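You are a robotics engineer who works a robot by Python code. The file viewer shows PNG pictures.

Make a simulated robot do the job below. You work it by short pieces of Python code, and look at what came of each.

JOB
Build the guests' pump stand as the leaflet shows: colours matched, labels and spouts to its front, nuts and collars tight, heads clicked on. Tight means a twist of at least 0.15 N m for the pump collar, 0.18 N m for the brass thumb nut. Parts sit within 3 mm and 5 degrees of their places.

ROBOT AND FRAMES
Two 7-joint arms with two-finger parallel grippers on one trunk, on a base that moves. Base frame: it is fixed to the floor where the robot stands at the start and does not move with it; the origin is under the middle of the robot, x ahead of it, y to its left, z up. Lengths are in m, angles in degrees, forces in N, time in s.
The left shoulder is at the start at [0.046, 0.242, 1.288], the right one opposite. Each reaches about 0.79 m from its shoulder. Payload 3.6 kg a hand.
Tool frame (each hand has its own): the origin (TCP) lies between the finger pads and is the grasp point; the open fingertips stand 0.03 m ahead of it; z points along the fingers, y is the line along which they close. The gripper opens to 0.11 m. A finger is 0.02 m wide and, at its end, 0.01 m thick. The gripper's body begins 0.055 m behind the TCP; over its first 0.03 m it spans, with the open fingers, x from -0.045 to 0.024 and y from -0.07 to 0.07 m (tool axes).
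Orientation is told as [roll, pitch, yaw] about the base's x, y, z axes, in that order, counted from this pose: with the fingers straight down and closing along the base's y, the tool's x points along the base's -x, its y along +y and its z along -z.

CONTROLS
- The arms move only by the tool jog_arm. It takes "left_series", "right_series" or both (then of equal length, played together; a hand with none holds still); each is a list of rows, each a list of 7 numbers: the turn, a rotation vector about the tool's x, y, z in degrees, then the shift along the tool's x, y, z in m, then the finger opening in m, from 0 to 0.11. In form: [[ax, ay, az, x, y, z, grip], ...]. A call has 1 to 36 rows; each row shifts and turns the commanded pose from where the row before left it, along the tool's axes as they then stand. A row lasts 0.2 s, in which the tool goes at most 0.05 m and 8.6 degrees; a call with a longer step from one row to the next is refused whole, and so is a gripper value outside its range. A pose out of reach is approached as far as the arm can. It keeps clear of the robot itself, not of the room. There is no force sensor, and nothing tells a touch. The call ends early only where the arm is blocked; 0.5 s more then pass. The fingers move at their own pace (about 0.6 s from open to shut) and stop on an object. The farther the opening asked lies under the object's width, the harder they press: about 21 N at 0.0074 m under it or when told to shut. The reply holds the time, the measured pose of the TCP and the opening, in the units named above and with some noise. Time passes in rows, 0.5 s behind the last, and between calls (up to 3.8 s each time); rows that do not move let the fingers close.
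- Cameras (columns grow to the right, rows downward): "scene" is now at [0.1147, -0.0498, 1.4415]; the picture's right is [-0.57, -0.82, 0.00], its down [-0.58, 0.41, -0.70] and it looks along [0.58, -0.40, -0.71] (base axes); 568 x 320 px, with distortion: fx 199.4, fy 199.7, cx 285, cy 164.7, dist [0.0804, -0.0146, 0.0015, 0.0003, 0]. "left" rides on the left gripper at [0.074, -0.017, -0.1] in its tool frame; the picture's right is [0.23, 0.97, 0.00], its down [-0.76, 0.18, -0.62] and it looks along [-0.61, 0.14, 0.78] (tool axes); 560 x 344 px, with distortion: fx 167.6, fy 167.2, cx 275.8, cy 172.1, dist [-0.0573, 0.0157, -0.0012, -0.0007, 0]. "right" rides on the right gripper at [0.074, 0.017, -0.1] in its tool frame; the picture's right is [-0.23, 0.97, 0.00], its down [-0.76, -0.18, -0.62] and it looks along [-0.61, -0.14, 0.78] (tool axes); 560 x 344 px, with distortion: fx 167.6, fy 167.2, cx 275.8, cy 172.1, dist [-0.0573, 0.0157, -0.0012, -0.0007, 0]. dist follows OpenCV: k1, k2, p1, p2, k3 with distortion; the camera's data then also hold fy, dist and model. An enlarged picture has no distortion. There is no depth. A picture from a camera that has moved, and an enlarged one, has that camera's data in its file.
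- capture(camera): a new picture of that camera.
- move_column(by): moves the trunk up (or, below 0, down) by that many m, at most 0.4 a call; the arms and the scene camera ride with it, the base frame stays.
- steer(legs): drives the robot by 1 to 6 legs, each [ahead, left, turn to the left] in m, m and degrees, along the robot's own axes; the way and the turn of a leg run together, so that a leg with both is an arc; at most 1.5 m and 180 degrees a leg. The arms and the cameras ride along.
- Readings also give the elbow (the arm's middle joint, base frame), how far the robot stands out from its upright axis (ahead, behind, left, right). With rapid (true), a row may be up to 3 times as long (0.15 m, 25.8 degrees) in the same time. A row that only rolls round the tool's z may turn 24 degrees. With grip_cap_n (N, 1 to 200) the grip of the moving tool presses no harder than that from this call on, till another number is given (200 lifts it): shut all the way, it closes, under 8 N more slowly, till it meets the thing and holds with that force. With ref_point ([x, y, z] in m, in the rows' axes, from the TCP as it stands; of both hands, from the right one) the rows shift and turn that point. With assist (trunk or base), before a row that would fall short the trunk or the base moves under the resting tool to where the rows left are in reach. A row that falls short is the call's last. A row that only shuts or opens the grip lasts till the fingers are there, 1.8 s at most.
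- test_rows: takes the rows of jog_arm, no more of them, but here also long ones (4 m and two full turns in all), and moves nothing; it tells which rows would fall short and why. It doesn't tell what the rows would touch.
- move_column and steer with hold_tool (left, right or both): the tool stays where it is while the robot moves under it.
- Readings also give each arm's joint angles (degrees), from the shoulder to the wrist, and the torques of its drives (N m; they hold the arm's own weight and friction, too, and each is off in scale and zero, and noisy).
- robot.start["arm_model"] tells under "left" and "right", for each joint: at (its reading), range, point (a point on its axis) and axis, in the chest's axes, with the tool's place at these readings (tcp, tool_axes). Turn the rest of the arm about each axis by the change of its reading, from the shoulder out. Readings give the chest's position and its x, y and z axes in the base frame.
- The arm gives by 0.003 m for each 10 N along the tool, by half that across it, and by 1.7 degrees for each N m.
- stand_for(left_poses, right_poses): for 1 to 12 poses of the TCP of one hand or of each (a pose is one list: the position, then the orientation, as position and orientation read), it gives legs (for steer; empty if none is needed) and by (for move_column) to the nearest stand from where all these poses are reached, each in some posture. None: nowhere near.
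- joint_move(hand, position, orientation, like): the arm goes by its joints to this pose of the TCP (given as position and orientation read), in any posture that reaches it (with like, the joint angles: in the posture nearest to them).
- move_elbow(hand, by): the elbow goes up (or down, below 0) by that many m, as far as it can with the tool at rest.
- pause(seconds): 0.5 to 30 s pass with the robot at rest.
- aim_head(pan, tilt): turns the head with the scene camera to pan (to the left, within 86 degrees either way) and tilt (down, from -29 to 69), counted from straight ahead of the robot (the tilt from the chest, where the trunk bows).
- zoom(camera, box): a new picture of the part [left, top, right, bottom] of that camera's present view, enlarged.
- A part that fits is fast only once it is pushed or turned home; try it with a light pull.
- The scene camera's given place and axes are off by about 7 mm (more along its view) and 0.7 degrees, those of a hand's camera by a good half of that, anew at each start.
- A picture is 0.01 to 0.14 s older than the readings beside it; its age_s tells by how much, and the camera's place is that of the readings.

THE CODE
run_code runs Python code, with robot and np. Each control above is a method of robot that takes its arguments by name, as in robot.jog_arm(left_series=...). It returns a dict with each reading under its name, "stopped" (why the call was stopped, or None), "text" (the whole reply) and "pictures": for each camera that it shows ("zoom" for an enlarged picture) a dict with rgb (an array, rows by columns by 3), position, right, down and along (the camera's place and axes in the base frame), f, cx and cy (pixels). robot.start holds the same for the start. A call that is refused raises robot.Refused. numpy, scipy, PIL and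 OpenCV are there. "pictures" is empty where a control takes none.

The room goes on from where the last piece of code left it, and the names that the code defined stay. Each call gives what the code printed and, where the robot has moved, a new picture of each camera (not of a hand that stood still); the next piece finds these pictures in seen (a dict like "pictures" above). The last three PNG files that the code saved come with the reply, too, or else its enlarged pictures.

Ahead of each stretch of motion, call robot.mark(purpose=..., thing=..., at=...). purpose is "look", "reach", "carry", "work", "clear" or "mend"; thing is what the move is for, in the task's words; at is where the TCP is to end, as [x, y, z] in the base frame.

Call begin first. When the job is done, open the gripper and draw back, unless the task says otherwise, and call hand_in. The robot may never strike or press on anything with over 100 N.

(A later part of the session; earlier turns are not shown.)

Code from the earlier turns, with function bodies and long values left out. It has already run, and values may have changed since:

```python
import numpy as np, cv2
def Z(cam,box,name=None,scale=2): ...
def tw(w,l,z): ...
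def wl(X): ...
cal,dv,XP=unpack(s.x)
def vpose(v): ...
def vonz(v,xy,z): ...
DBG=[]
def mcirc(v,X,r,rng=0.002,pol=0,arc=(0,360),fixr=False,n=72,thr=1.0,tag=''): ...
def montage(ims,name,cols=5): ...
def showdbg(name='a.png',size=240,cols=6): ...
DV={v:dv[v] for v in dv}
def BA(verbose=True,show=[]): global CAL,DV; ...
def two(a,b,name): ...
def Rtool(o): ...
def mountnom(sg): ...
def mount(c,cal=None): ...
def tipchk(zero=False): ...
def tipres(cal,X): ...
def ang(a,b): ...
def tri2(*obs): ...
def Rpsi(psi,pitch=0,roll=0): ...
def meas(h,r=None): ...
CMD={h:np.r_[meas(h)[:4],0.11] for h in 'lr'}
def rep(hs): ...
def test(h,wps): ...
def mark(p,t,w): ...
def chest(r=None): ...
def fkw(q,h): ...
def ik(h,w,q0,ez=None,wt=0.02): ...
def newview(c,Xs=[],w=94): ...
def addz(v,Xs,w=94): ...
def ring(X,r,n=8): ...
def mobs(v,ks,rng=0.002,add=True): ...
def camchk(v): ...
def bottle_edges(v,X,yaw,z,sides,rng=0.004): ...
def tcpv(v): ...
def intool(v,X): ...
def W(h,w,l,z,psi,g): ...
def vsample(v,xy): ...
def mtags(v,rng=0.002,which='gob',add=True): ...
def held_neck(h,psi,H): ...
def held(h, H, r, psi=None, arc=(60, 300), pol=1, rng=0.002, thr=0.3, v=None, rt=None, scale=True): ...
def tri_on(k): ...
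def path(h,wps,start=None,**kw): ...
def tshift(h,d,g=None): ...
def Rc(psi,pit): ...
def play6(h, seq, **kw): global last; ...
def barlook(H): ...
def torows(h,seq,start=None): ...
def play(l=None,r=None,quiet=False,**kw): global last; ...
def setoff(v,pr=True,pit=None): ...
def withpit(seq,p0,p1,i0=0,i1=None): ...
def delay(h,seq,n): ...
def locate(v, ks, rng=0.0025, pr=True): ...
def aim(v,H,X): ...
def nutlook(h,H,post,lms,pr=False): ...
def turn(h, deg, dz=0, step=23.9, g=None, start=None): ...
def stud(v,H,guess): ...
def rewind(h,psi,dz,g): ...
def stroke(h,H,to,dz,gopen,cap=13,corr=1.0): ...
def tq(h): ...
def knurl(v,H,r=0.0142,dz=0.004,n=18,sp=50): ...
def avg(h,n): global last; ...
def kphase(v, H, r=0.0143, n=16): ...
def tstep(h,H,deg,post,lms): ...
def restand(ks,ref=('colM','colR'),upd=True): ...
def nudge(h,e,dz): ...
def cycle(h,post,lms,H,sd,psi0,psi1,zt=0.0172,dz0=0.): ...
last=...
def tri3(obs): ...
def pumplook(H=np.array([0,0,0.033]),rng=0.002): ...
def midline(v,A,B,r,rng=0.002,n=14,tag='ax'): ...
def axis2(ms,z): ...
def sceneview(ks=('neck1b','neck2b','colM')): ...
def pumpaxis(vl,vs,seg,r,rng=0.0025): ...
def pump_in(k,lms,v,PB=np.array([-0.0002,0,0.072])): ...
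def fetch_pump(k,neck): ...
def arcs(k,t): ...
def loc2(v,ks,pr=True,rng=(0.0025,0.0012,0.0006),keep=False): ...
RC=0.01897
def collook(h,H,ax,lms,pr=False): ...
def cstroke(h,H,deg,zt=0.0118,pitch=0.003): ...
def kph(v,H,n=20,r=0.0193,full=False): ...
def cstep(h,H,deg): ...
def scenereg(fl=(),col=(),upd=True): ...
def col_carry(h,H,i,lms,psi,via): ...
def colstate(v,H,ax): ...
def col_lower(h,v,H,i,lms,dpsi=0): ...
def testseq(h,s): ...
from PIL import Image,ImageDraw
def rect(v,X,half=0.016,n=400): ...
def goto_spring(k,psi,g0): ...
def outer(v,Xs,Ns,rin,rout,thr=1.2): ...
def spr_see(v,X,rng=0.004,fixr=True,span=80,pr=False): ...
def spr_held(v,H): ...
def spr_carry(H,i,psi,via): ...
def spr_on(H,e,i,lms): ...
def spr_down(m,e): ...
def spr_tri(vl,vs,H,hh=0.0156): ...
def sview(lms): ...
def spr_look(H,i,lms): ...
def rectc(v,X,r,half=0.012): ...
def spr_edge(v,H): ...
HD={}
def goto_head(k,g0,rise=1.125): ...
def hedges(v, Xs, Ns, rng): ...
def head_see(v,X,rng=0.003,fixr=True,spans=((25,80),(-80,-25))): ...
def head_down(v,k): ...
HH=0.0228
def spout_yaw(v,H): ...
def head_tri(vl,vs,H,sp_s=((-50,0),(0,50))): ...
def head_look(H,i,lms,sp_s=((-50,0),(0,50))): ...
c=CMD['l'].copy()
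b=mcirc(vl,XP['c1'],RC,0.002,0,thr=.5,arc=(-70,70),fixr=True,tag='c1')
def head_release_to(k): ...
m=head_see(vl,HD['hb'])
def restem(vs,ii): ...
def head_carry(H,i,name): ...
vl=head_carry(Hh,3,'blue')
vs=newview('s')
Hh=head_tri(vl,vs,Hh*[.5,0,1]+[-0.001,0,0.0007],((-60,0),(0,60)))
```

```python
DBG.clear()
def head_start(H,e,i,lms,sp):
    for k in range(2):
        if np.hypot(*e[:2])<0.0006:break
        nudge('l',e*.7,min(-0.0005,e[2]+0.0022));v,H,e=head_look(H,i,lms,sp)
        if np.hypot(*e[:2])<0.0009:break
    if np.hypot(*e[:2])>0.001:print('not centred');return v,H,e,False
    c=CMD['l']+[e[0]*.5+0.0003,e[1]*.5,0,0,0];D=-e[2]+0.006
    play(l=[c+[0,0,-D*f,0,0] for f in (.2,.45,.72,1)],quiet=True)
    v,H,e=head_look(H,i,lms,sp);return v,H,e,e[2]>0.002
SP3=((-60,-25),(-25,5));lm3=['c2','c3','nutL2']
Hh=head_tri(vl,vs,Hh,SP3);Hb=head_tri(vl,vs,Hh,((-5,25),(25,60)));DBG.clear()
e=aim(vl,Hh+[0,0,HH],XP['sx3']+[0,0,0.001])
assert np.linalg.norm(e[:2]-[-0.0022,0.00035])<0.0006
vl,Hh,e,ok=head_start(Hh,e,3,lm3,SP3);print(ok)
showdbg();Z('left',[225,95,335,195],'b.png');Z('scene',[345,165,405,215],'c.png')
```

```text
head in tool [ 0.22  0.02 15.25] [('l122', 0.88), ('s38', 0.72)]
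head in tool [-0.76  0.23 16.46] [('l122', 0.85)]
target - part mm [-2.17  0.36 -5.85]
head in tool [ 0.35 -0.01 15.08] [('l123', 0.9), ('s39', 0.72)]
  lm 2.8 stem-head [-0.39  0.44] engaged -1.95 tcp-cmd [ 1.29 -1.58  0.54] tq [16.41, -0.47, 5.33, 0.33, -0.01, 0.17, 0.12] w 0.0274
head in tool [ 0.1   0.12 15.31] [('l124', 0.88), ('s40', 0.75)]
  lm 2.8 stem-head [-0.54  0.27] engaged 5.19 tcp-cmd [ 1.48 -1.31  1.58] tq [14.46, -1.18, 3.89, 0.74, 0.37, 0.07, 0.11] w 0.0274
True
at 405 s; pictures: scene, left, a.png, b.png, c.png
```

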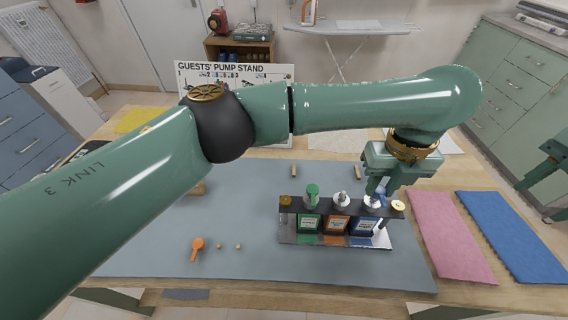

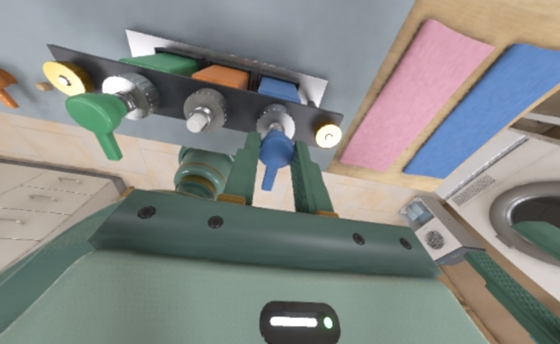

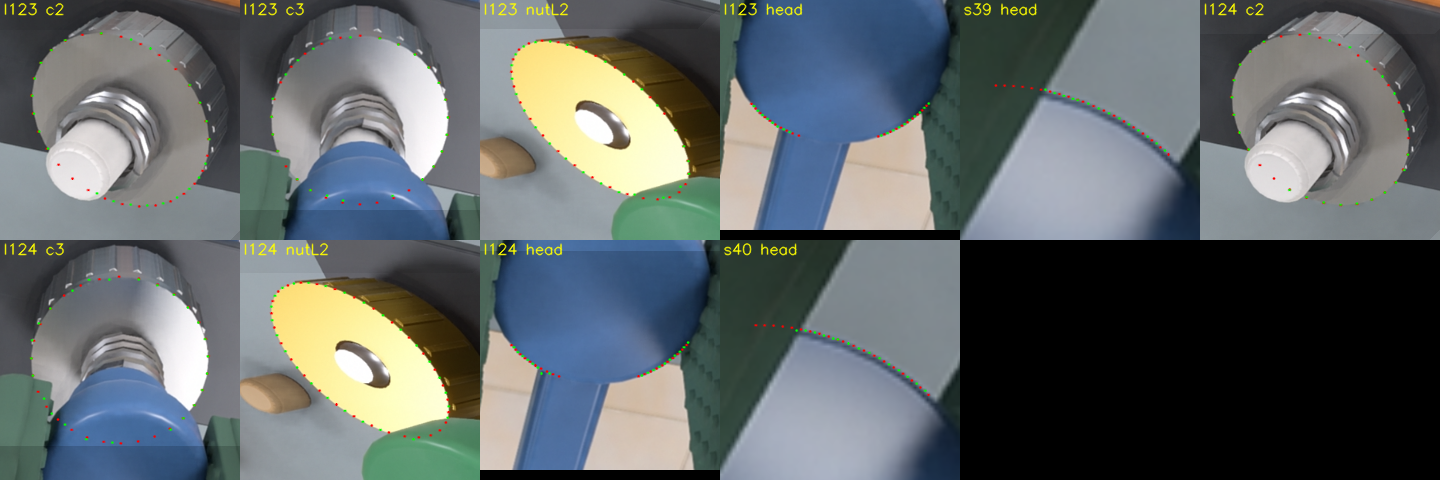

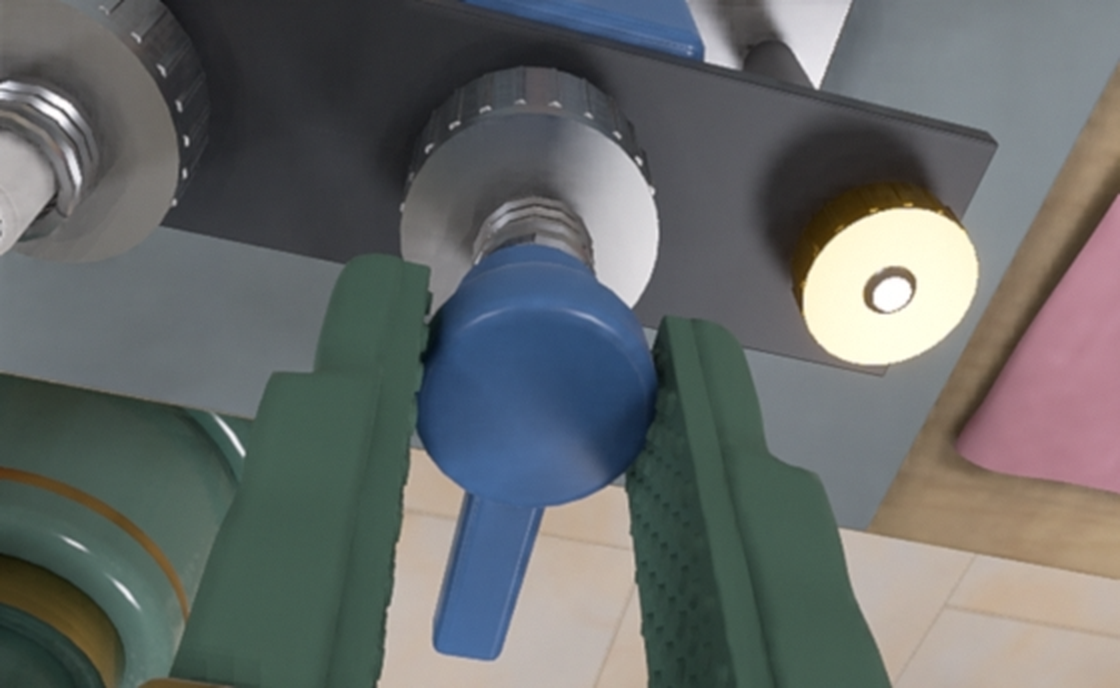

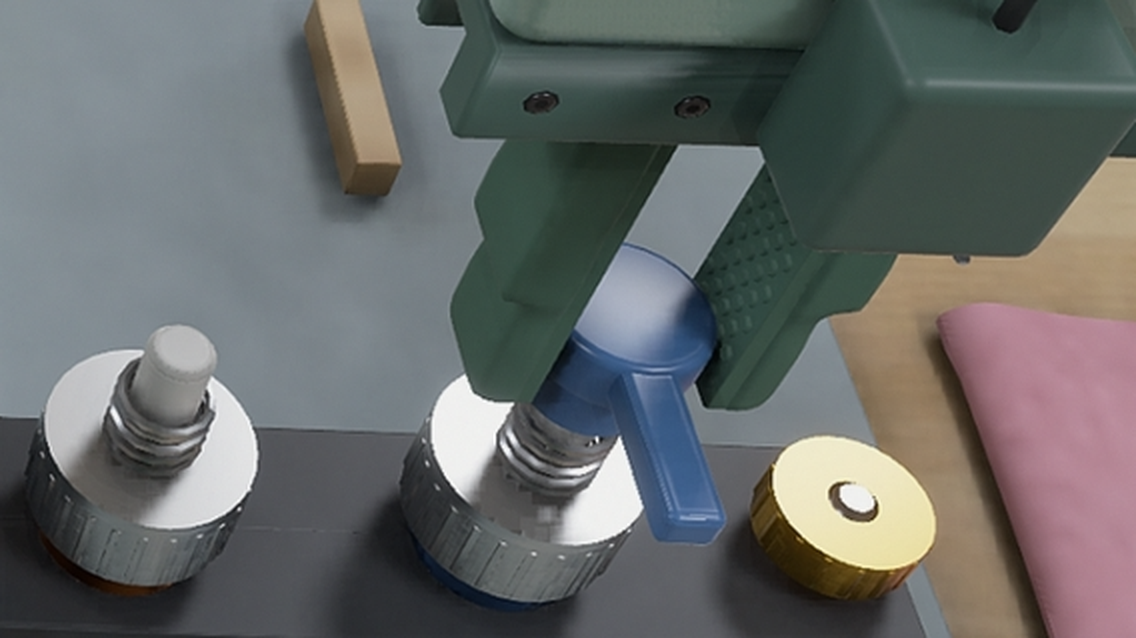

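```python
DBG.clear()
mark('work','blue head',CMD['l']+[0,0,-0.005,0,0])
c=CMD['l']+[-0.0004,0.0002,0,0,0];D=0.0112
play(l=[c+[0,0,-D*f,0,0] for f in (.14,.32,.5,.68,.85,1)],quiet=True)
vl,Hh,e=head_look(Hh,3,lm3,SP3);showdbg();Z('left',[225,95,335,195],'b.png');Z('scene',[345,165,405,215],'c.png')
```

```text
head in tool [ 0.16  0.08 15.24] [('l125', 0.85), ('s41', 0.72)]
  lm 2.7 stem-head [-0.49  0.22] engaged 11.54 tcp-cmd [ 1.75 -1.55  6.36] tq [11.32, -1.67, 1.75, 0.25, -0.05, 0.23, 0.2] w 0.0274
at 407 s; pictures: scene, left, a.png, b.png, c.png
```

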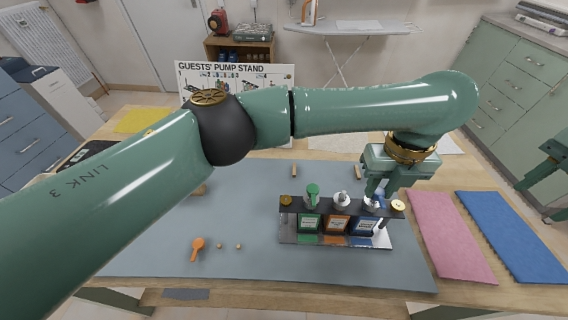

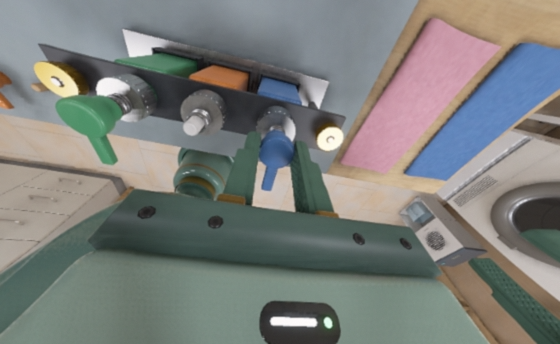

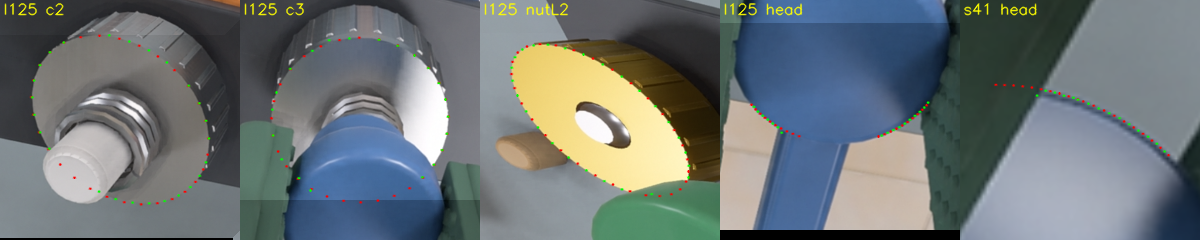

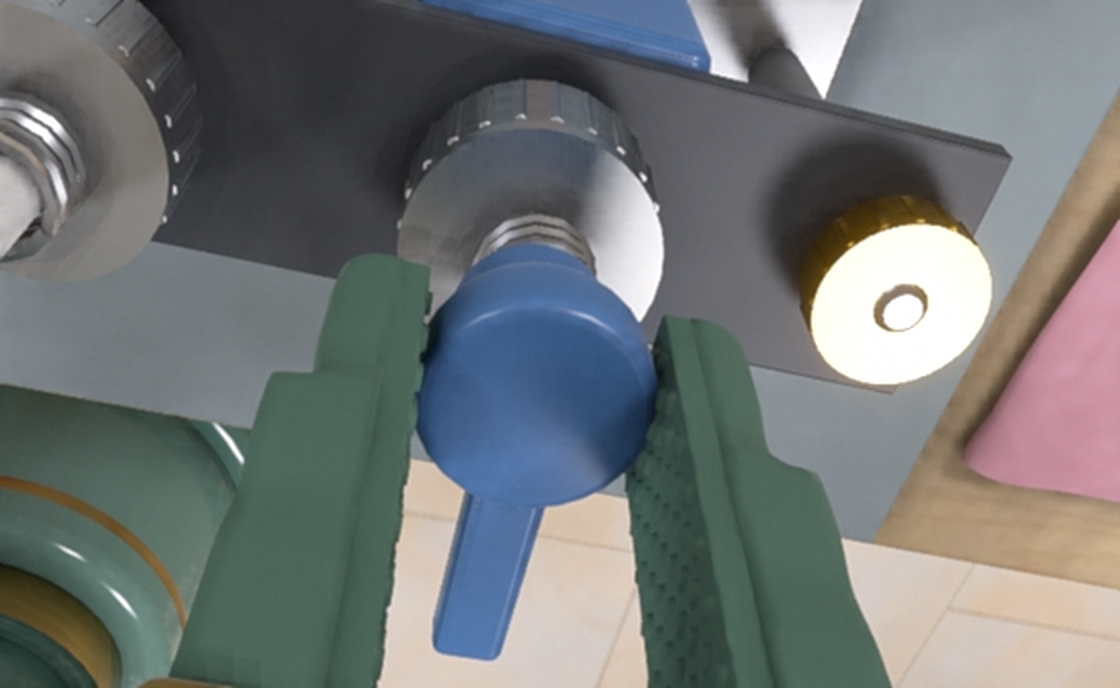

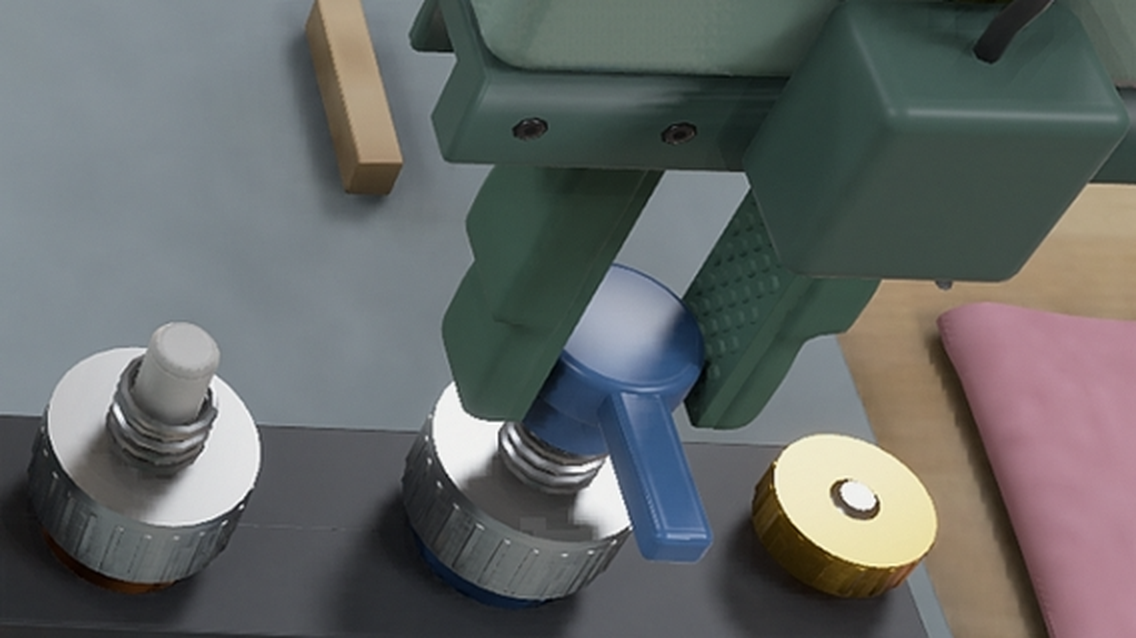

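```python
DBG.clear()
c=CMD['l'].copy()
play(l=[c+[0,0,d,0,0] for d in (0.003,0.0055,0.007,0.0081)],quiet=True)
vl,Hh,e=head_look(Hh,3,lm3,SP3);DBG.clear();Z('scene',[345,165,405,235],'c.png')
```

```text
head in tool [ 0.03  0.09 15.35] [('l126', 0.82), ('s42', 0.75)]
  lm 2.6 stem-head [-0.43  0.19] engaged 11.43 tcp-cmd [ 1.95 -1.61 -1.52] tq [19.16, -1.48, 6.64, -0.01, -0.21, 0.01, 0.16] w 0.0274
at 408 s; pictures: scene, c.png
```

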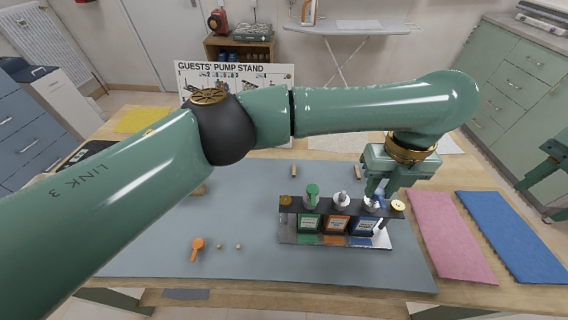

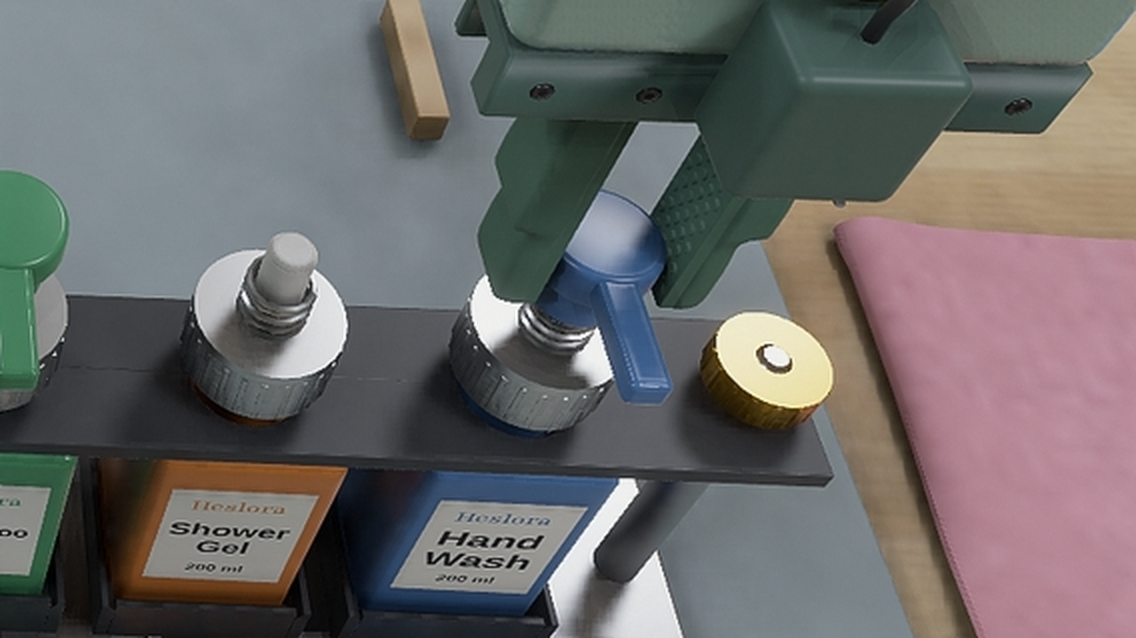

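```python
DBG.clear()
vl=head_release_to('ho')
m=head_see(vl,HD['ho']);print(wl(m['X']),m['inl'],wl(m['X']-tcpv(vl)[0])*1000)
vs=scenereg((),(2,));restem(vs,(2,));showdbg();Z('scene',[270,170,420,255],'b.png')
```

```text
t 412.5 rows 18
l at [ 0.5434 -0.0573  0.9748] psi -179.8 rp -0.1 -0.1 err mm [-2.1 -0.9 -0.2] cmdpsi -180.0 grip 0.0374 q [66.6, 60.3, -86.9, 132.3, 97.3, -101.3, -75.2] tq [12.14, 2.36, 4.56, 3.41, -0.04, 0.21, 0.18]
[ 0.5429 -0.0572  0.9192] 0.9666666666666667 [  0.1682   0.2172 -55.7829]
nutL2 moved [-0.02 -0.06  0.  ] r 13.97 inl 0.82
nutR2 moved [-0.04 -0.12  0.  ] r 14.06 inl 1.00
c2 moved [-0.03 -0.1   0.  ] r 18.98 inl 0.92 [ 0.6138 -0.4064  1.0363]
stem 2 [ 0.03 -0.1   0.  ] 1.0
at 412 s; pictures: scene, left, a.png, b.png
```

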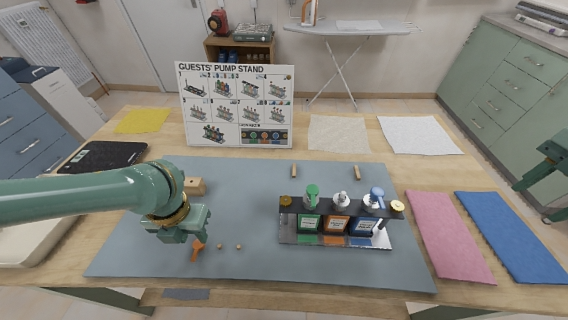

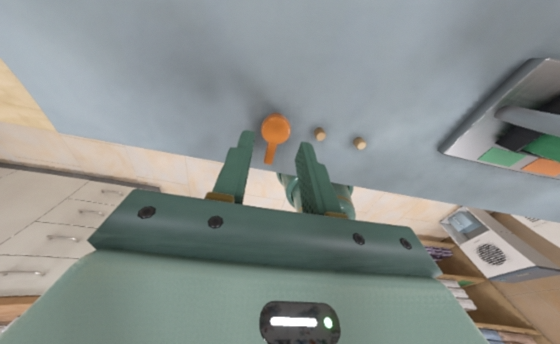

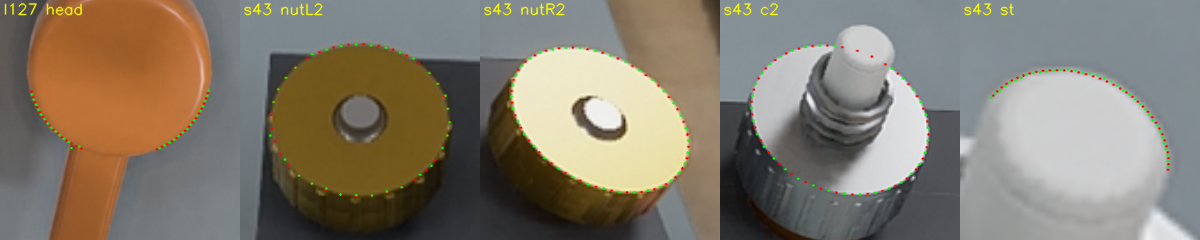

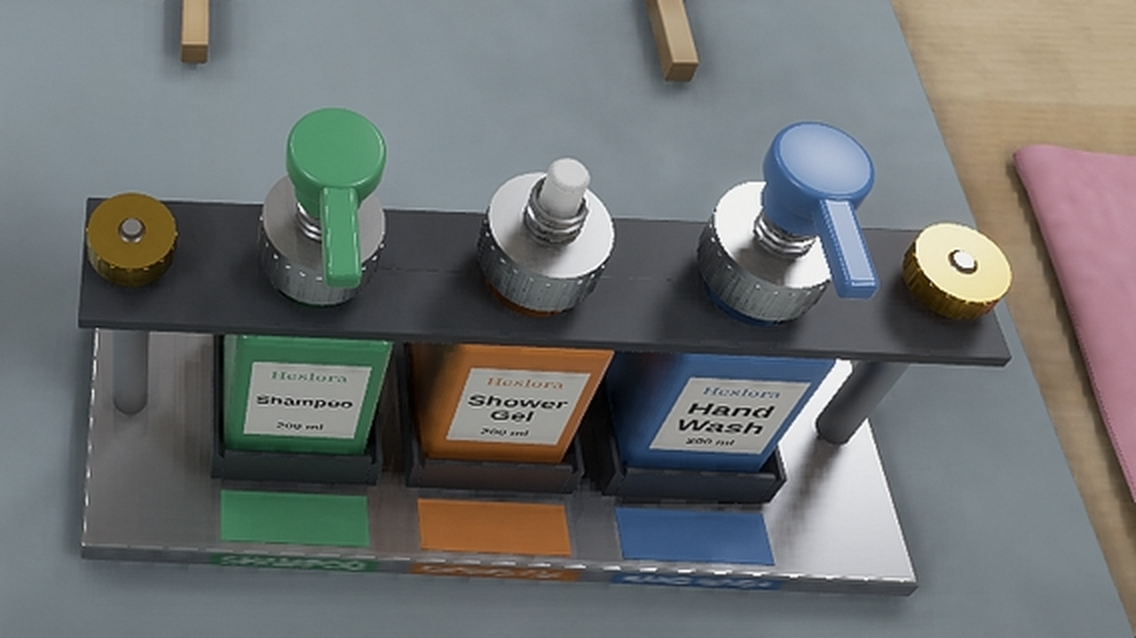

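```python
DBG.clear()
vl,Hh=head_down(vl,'ho');assert np.abs(Hh[:2]).max()<0.003
vl=head_carry(Hh,2,'orange')
lm2=['c1','c2','c3','nutL2','nutR2'];SP2=((-55,-15),(-15,25))
loc2(vl,lm2);vs=newview('s');DV[vs]=DV['s11'].copy()
Hh=head_tri(vl,vs,Hh*[.5,0,1]+[-0.001,0,0.0007],SP2);e=aim(vl,Hh+[0,0,HH],XP['sx2']+[0,0,0.001]);yw=spout_yaw(vl,Hh)
showdbg();Z('left',[225,95,335,195],'b.png');Z('scene',[315,165,375,215],'c.png')
```

```text
[  0.1682   0.2172 -55.7829] 0.9666666666666667
at grasp [-0.8328 -0.5542 15.6084] 0.9166666666666666
width 0.0273
t 418.3 rows 17
l at [ 0.6137 -0.4066  1.108 ] psi -179.8 rp 0.0 0.0 err mm [-0.5 -1.1  1.5] cmdpsi -180.0 grip 0.0273 q [94.0, -7.5, -87.7, 81.2, 126.3, -112.7, -53.8] tq [16.8, -0.49, 6.02, 0.65, -0.02, 0.16, 0.12]
   c1 inl 0.55 med 0.24;   c2 inl 0.78 med 0.01;   c3 inl 0.85 med -0.01;   nutL2 inl 0.90 med 0.05;   nutR2 inl 0.22 med -0.13;
  view shift [ 0.91 -1.85 -0.78]
head in tool [-1.57  0.13 14.85] [('l129', 0.88), ('s44', 0.97)]
target - part mm [-0.04  0.92 -5.69]
spout yaw [-0.58 -0.51] edges mm [ 4.39 -5.71]
at 418 s; pictures: scene, left, a.png, b.png, c.png
```

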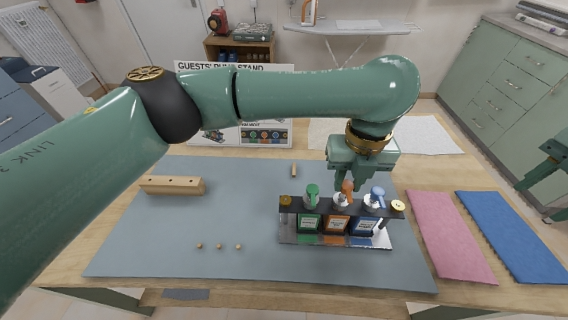

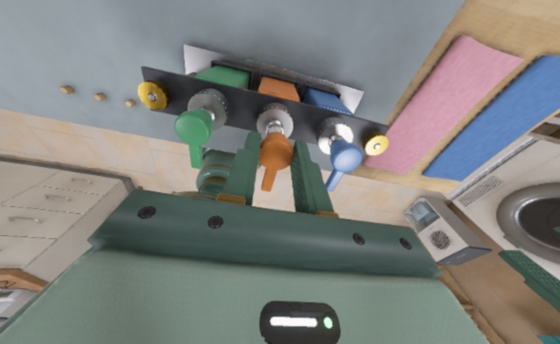

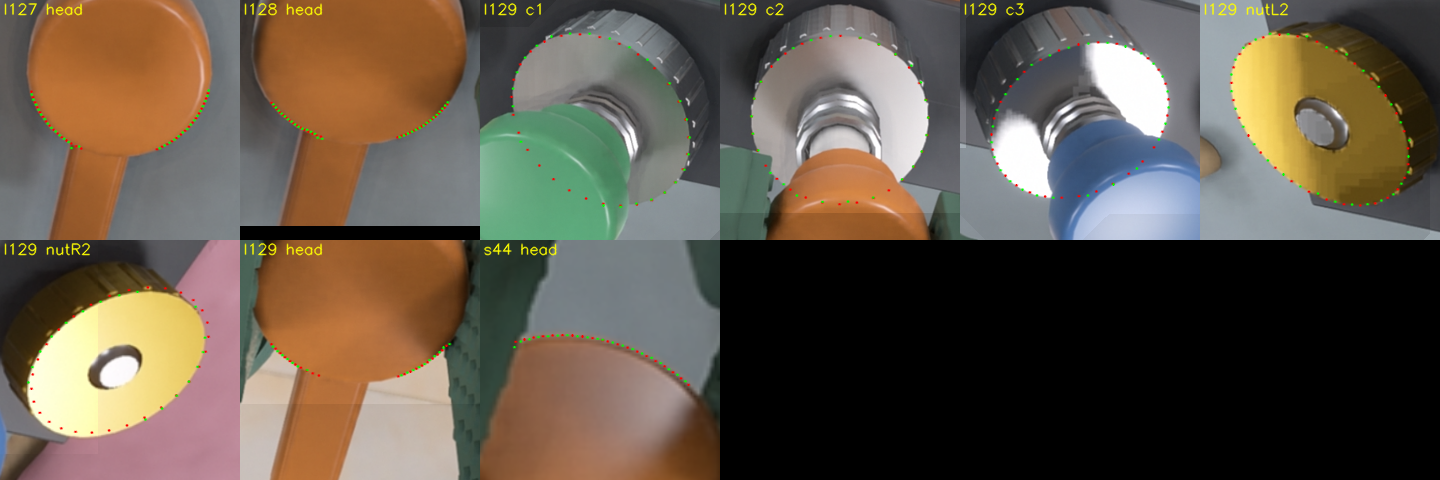

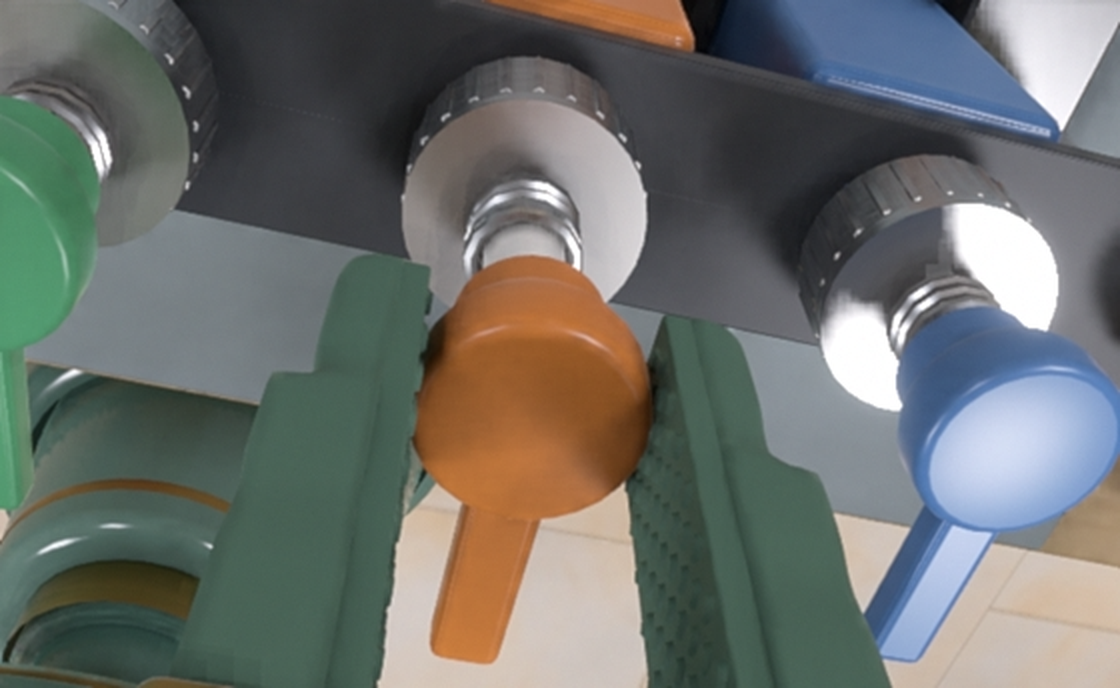

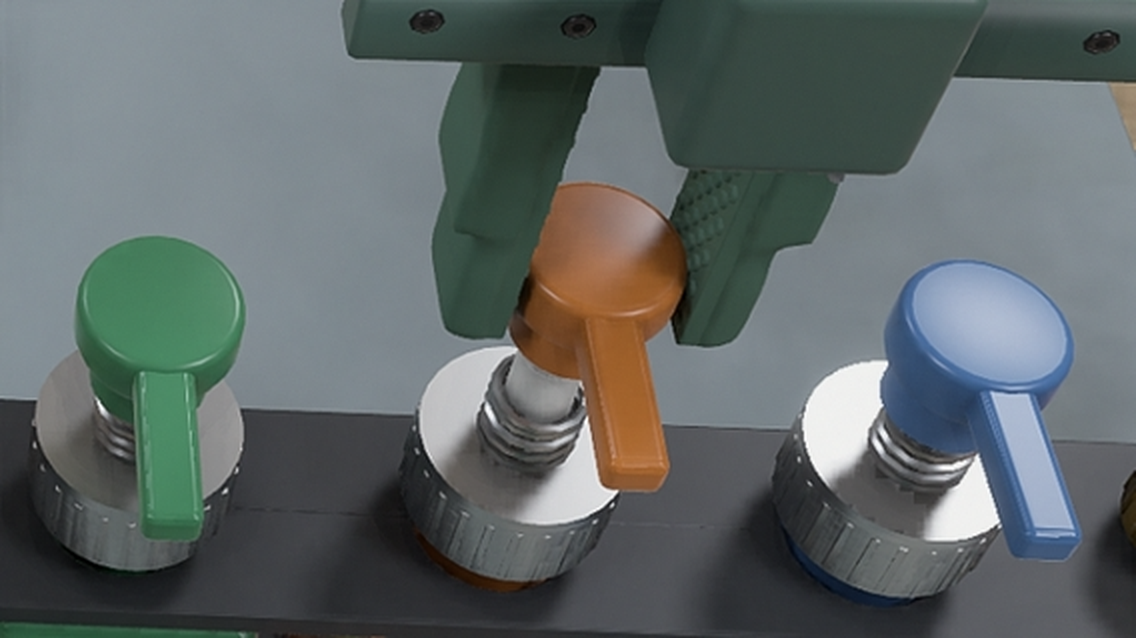

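```python
DBG.clear();lm2=['c1','c2','c3','nutL2']
vl,Hh,e,ok=head_start(Hh,e,2,lm2,SP2);print(ok)
if ok and np.hypot(*e[:2])<0.0011:
    mark('work','orange head',CMD['l']+[0,0,-0.006,0,0])
    lag=wl(tcpv(vl)[0])[2]-CMD['l'][2];D=(0.0116-e[2])+(0.0066-lag);print(D)
    c=CMD['l']+[e[0]*.7,e[1]*.7,0,0,0]
    play(l=[c+[0,0,-D*f,0,0] for f in (.14,.32,.5,.68,.85,1)],quiet=True)
    vl,Hh,e=head_look(Hh,2,lm2,SP2)
DBG.clear();Z('left',[225,95,335,195],'b.png');Z('scene',[315,165,375,215],'c.png')
```

```text
head in tool [-1.7   0.18 14.9 ] [('l130', 0.88), ('s45', 0.97)]
  lm 3.5 stem-head [-0.42 -0.59] engaged -2.57 tcp-cmd [ 1.94 -0.63  0.81] tq [16.98, -1.7, 6.05, 0.39, -0.11, 0.12, 0.18] w 0.0273
head in tool [-1.79  0.13 15.  ] [('l131', 0.88), ('s46', 0.97)]
  lm 3.0 stem-head [0.02 0.04] engaged 4.98 tcp-cmd [ 1.5  -1.13  1.93] tq [16.18, -1.59, 5.1, -0.17, -0.2, 0.13, 0.19] w 0.0273
True
0.011287857641813842
head in tool [-1.66  0.18 14.9 ] [('l132', 0.88), ('s47', 0.97)]
  lm 3.3 stem-head [-0.12  0.07] engaged 11.37 tcp-cmd [ 1.36 -1.03  6.74] tq [12.4, -0.3, 2.67, 0.4, 0.0, -0.09, 0.11] w 0.0273
at 422 s; pictures: scene, left, b.png, c.png
```

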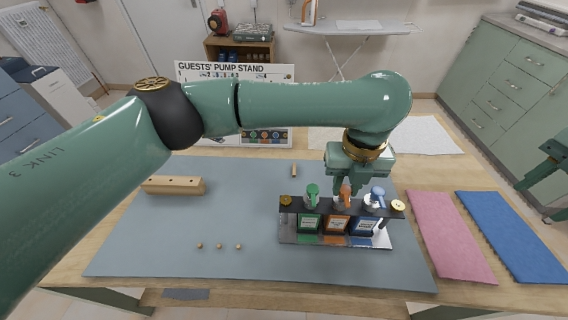

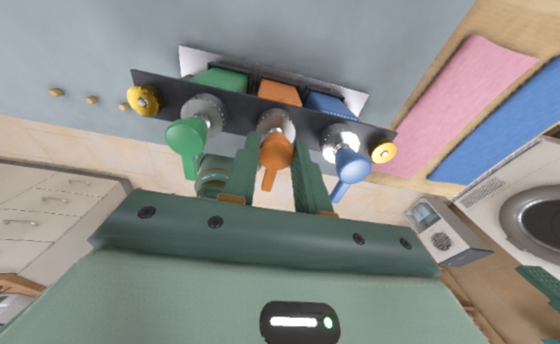

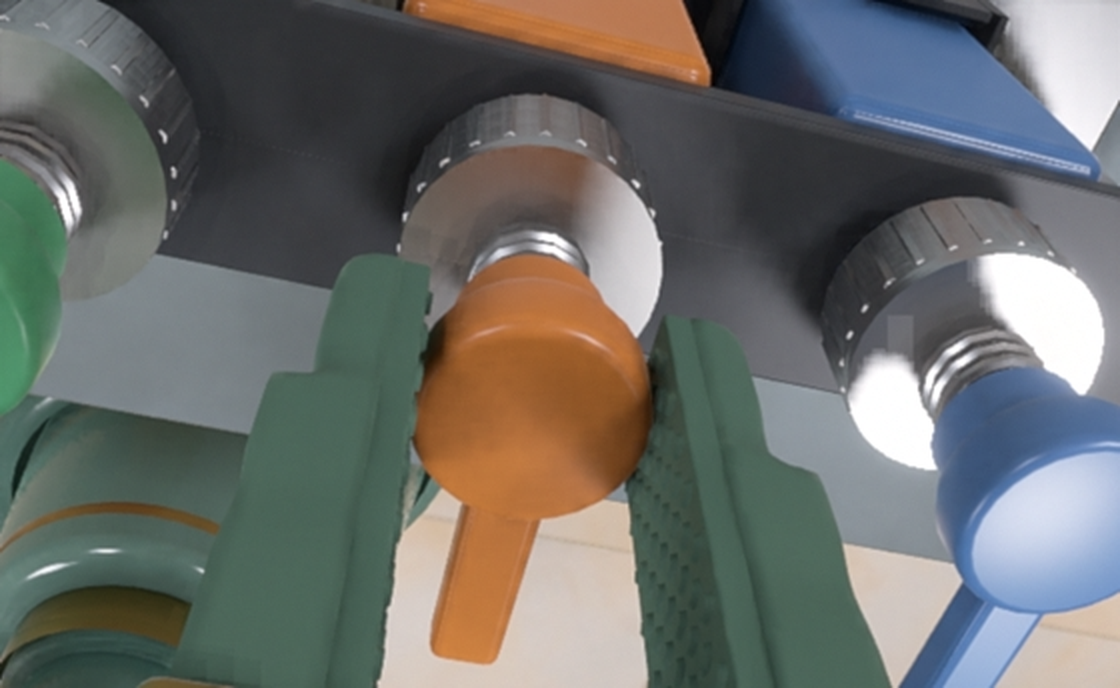

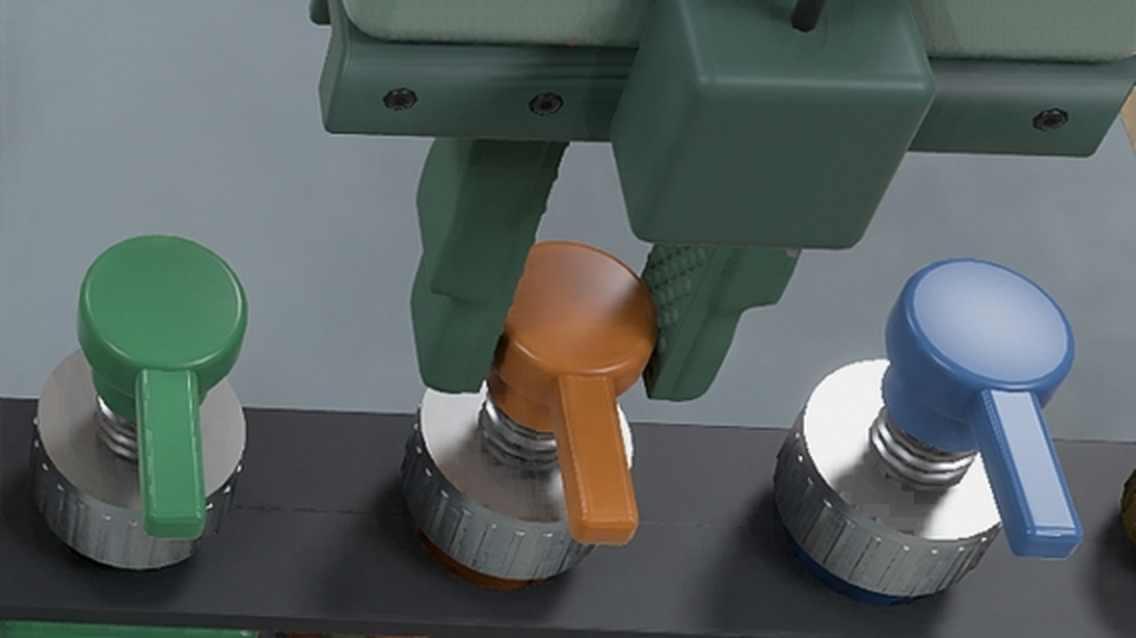

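```python
DBG.clear()
c=CMD['l'].copy()
play(l=[c+[0,0,d,0,0] for d in (0.003,0.0058,0.0073,0.0085)],quiet=True)
vl,Hh,e=head_look(Hh,2,lm2,SP2);DBG.clear()
# heights and spout directions of the two free heads, from both cameras
vs=newview('s');DV[vs]=DV['s11'].copy()
def head_world(i,vl,vs):
    X=XP['sx%d'%i]*[1,1,0]+[0,0,1.075];a=head_see(vl,X,0.003,spans=((-70,-20),(20,70)));b=head_see(vs,X,0.003,spans=((-60,0),(0,60)))
    A=[];B=[]
    for v,m in ((vl,a),(vs,b)):
        t,_=vpose(v);u=(m['X']-t)/np.linalg.norm(m['X']-t);P=np.eye(3)-np.outer(u,u);A.append(P);B.append(P@t)
    X=np.linalg.solve(sum(A),sum(B));return X
for i in (1,3):X=head_world(i,vl,vs);print(i,wl(X),'engaged %.2f'%((1.0636-(X[2]-HH))*1000))
showdbg()
```

```text
head in tool [-1.66  0.15 14.86] [('l133', 0.9), ('s48', 0.97)]
  lm 3.3 stem-head [-0.17  0.06] engaged 11.07 tcp-cmd [ 1.59 -1.09 -1.5 ] tq [20.66, 0.02, 7.85, 0.04, -0.21, -0.46, 0.25] w 0.0273
1 [ 0.612  -0.3363  1.0749] engaged 11.52
3 [ 0.6134 -0.4763  1.0752] engaged 11.25
at 423 s; pictures: scene, a.png
```

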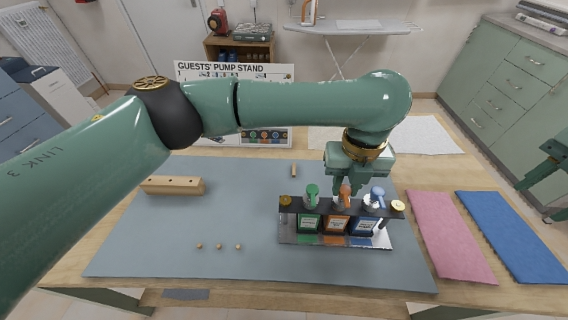

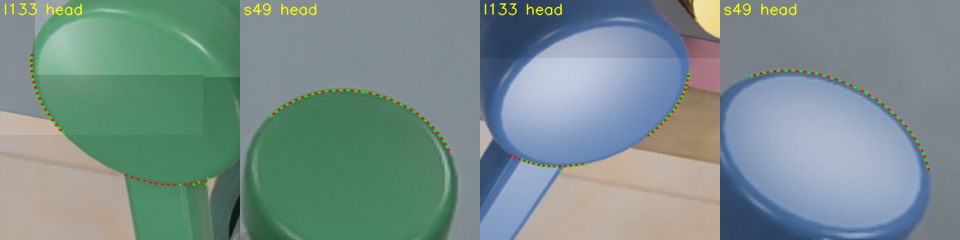

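```python
DBG.clear()
c=CMD['l'].copy();pk=[0.57,-0.08,1.16,-180,0.05];mark('clear','orange head',pk)
a=c+[0,0,-0.0018,0,0];b=a.copy();b[4]=0.04
play(l=np.vstack([[a,b],path('l',[[c[0],c[1],1.16,-180,0.04],pk],start=b,blend=0.025)]))
vs=scenereg((),(1,2,3),upd=False);showdbg();Z('scene',[270,170,420,255],'b.png');Z('scene',[180,60,300,150],'c.png')
```

```text
t 426.5 rows 15
l at [ 0.5686 -0.081   1.1626] psi -179.8 rp 0.3 -0.1 err mm [-1.4 -1.   2.6] cmdpsi -180.0 grip 0.0503 q [99.9, 55.1, -81.8, 130.7, 142.2, -120.4, -61.7] tq [14.12, -1.67, 4.96, -1.39, 0.13, 0.02, 0.15]
nutL2 moved [-0.    0.05  0.  ] r 13.97 inl 0.79
nutR2 moved [0.02 0.05 0.  ] r 14.04 inl 1.00
c1 moved [ 0.05 -0.05  0.  ] r 18.92 inl 0.67 [ 0.6128 -0.3361  1.0363]
c2 moved [0.04 0.07 0.  ] r 18.98 inl 0.67 [ 0.6138 -0.4063  1.0363]
c3 moved [ 0.02 -0.05  0.  ] r 19.01 inl 0.67 [ 0.6137 -0.476   1.0363]
at 427 s; pictures: scene, left, a.png, b.png, c.png
```

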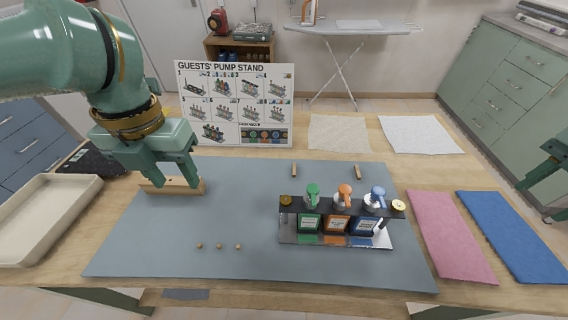

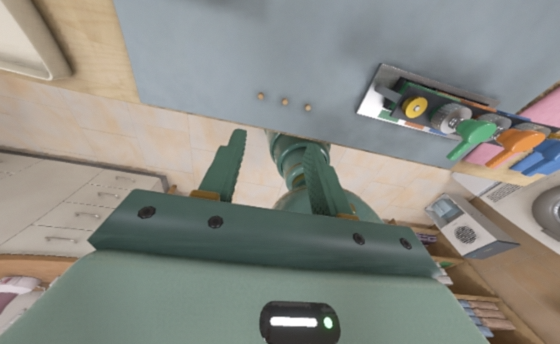

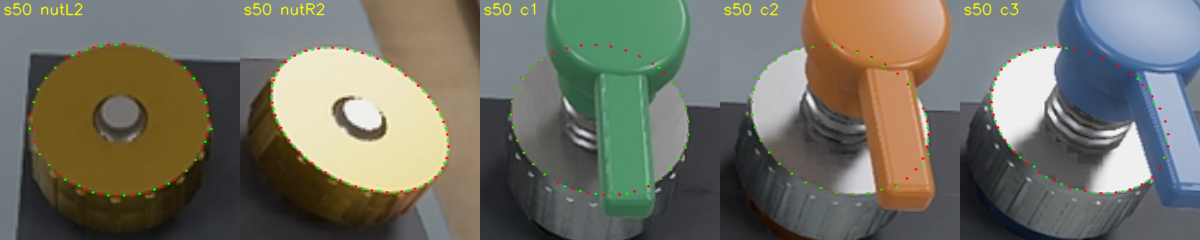

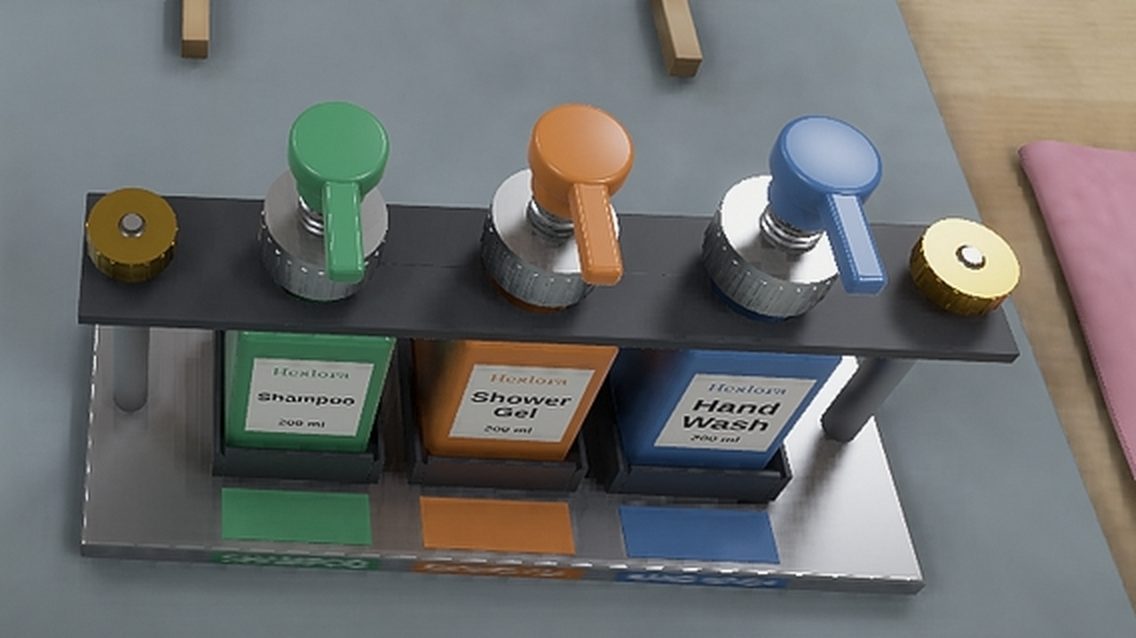

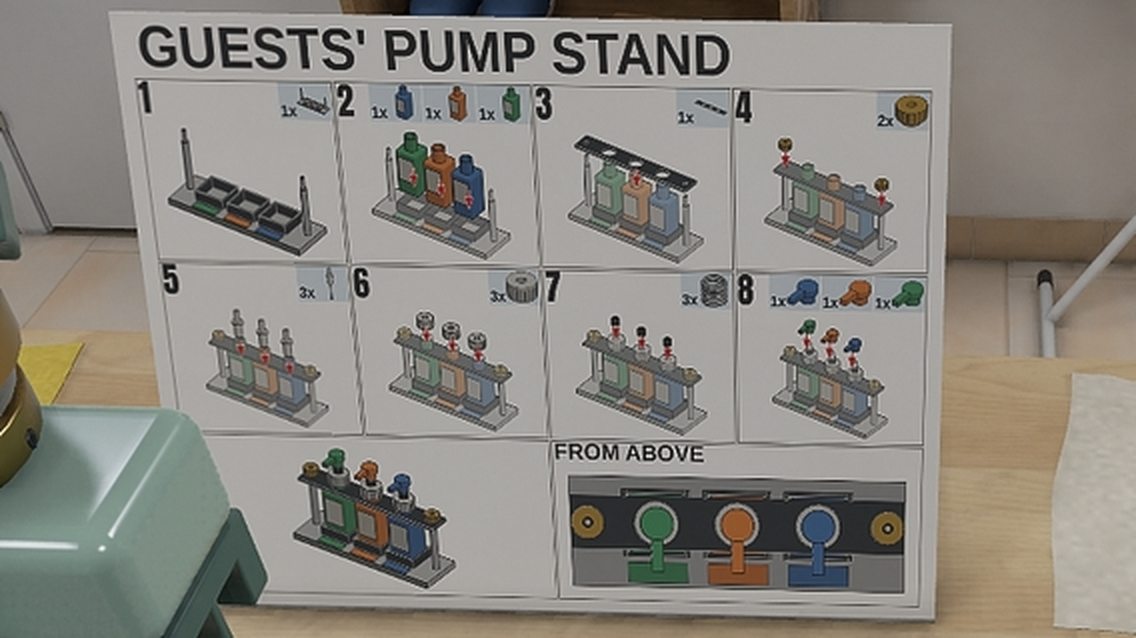

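```python
DBG.clear();ims=[]
for i in (1,2,3):
    X=XP['sx%d'%i]*[1,1,0]+[0,0,1.075];m=head_see(vs,X,0.002,spans=((-65,0),(0,65)));print('head',i,'off collar axis mm',(wl(m['X']-XP['c%d'%i])[:2]*1000).round(2))
    addz(vs,[X+tw(-.02,0,0),X+tw(-.04,0,0)]);u=tw(-1,0,0);n=tw(0,-1,0);tt=np.linspace(0.019,0.036,24);Xs=m['X']-[0,0,0.0015]+u*tt[:,None]+n*0.0047
    off,st=hedges(vs,Xs,np.tile(n,(24,1)),0.002);k=np.polyfit(tt[st>.5],off[st>.5],1);print('   spout turn deg %.2f'%np.degrees(k[0]))
    ims.append(rect(vs,X+tw(-0.014,0,0),0.034))
lab=[]
for i in (1,2,3):
    X=XP['c%d'%i]*[1,1,0]+[0,0,0.99]+tw(-0.018,0,0);addz(vs,ring(X,.03));lab.append(rect(vs,X+tw(-0.03,0,0),0.05))
Image.fromarray(np.vstack([np.hstack(ims),np.hstack(lab)])).save('a.png')
Z('left',[350,55,560,185],'b.png')
print(last['left_gripper_width'],last['right_gripper_width'])
Image.fromarray(np.vstack([robot.start['pictures']['scene']['rgb'],seen['scene']['rgb']])).resize((1136,1280)).save('c.png')
```

```text
head 1 off collar axis mm [-0.83 -0.12]
   spout turn deg -0.39
head 2 off collar axis mm [ 0.66 -0.2 ]
   spout turn deg 0.72
head 3 off collar axis mm [-0.18 -0.45]
   spout turn deg 0.74
0.0503 0.0506
at 427 s; pictures: a.png, b.png, c.png
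```

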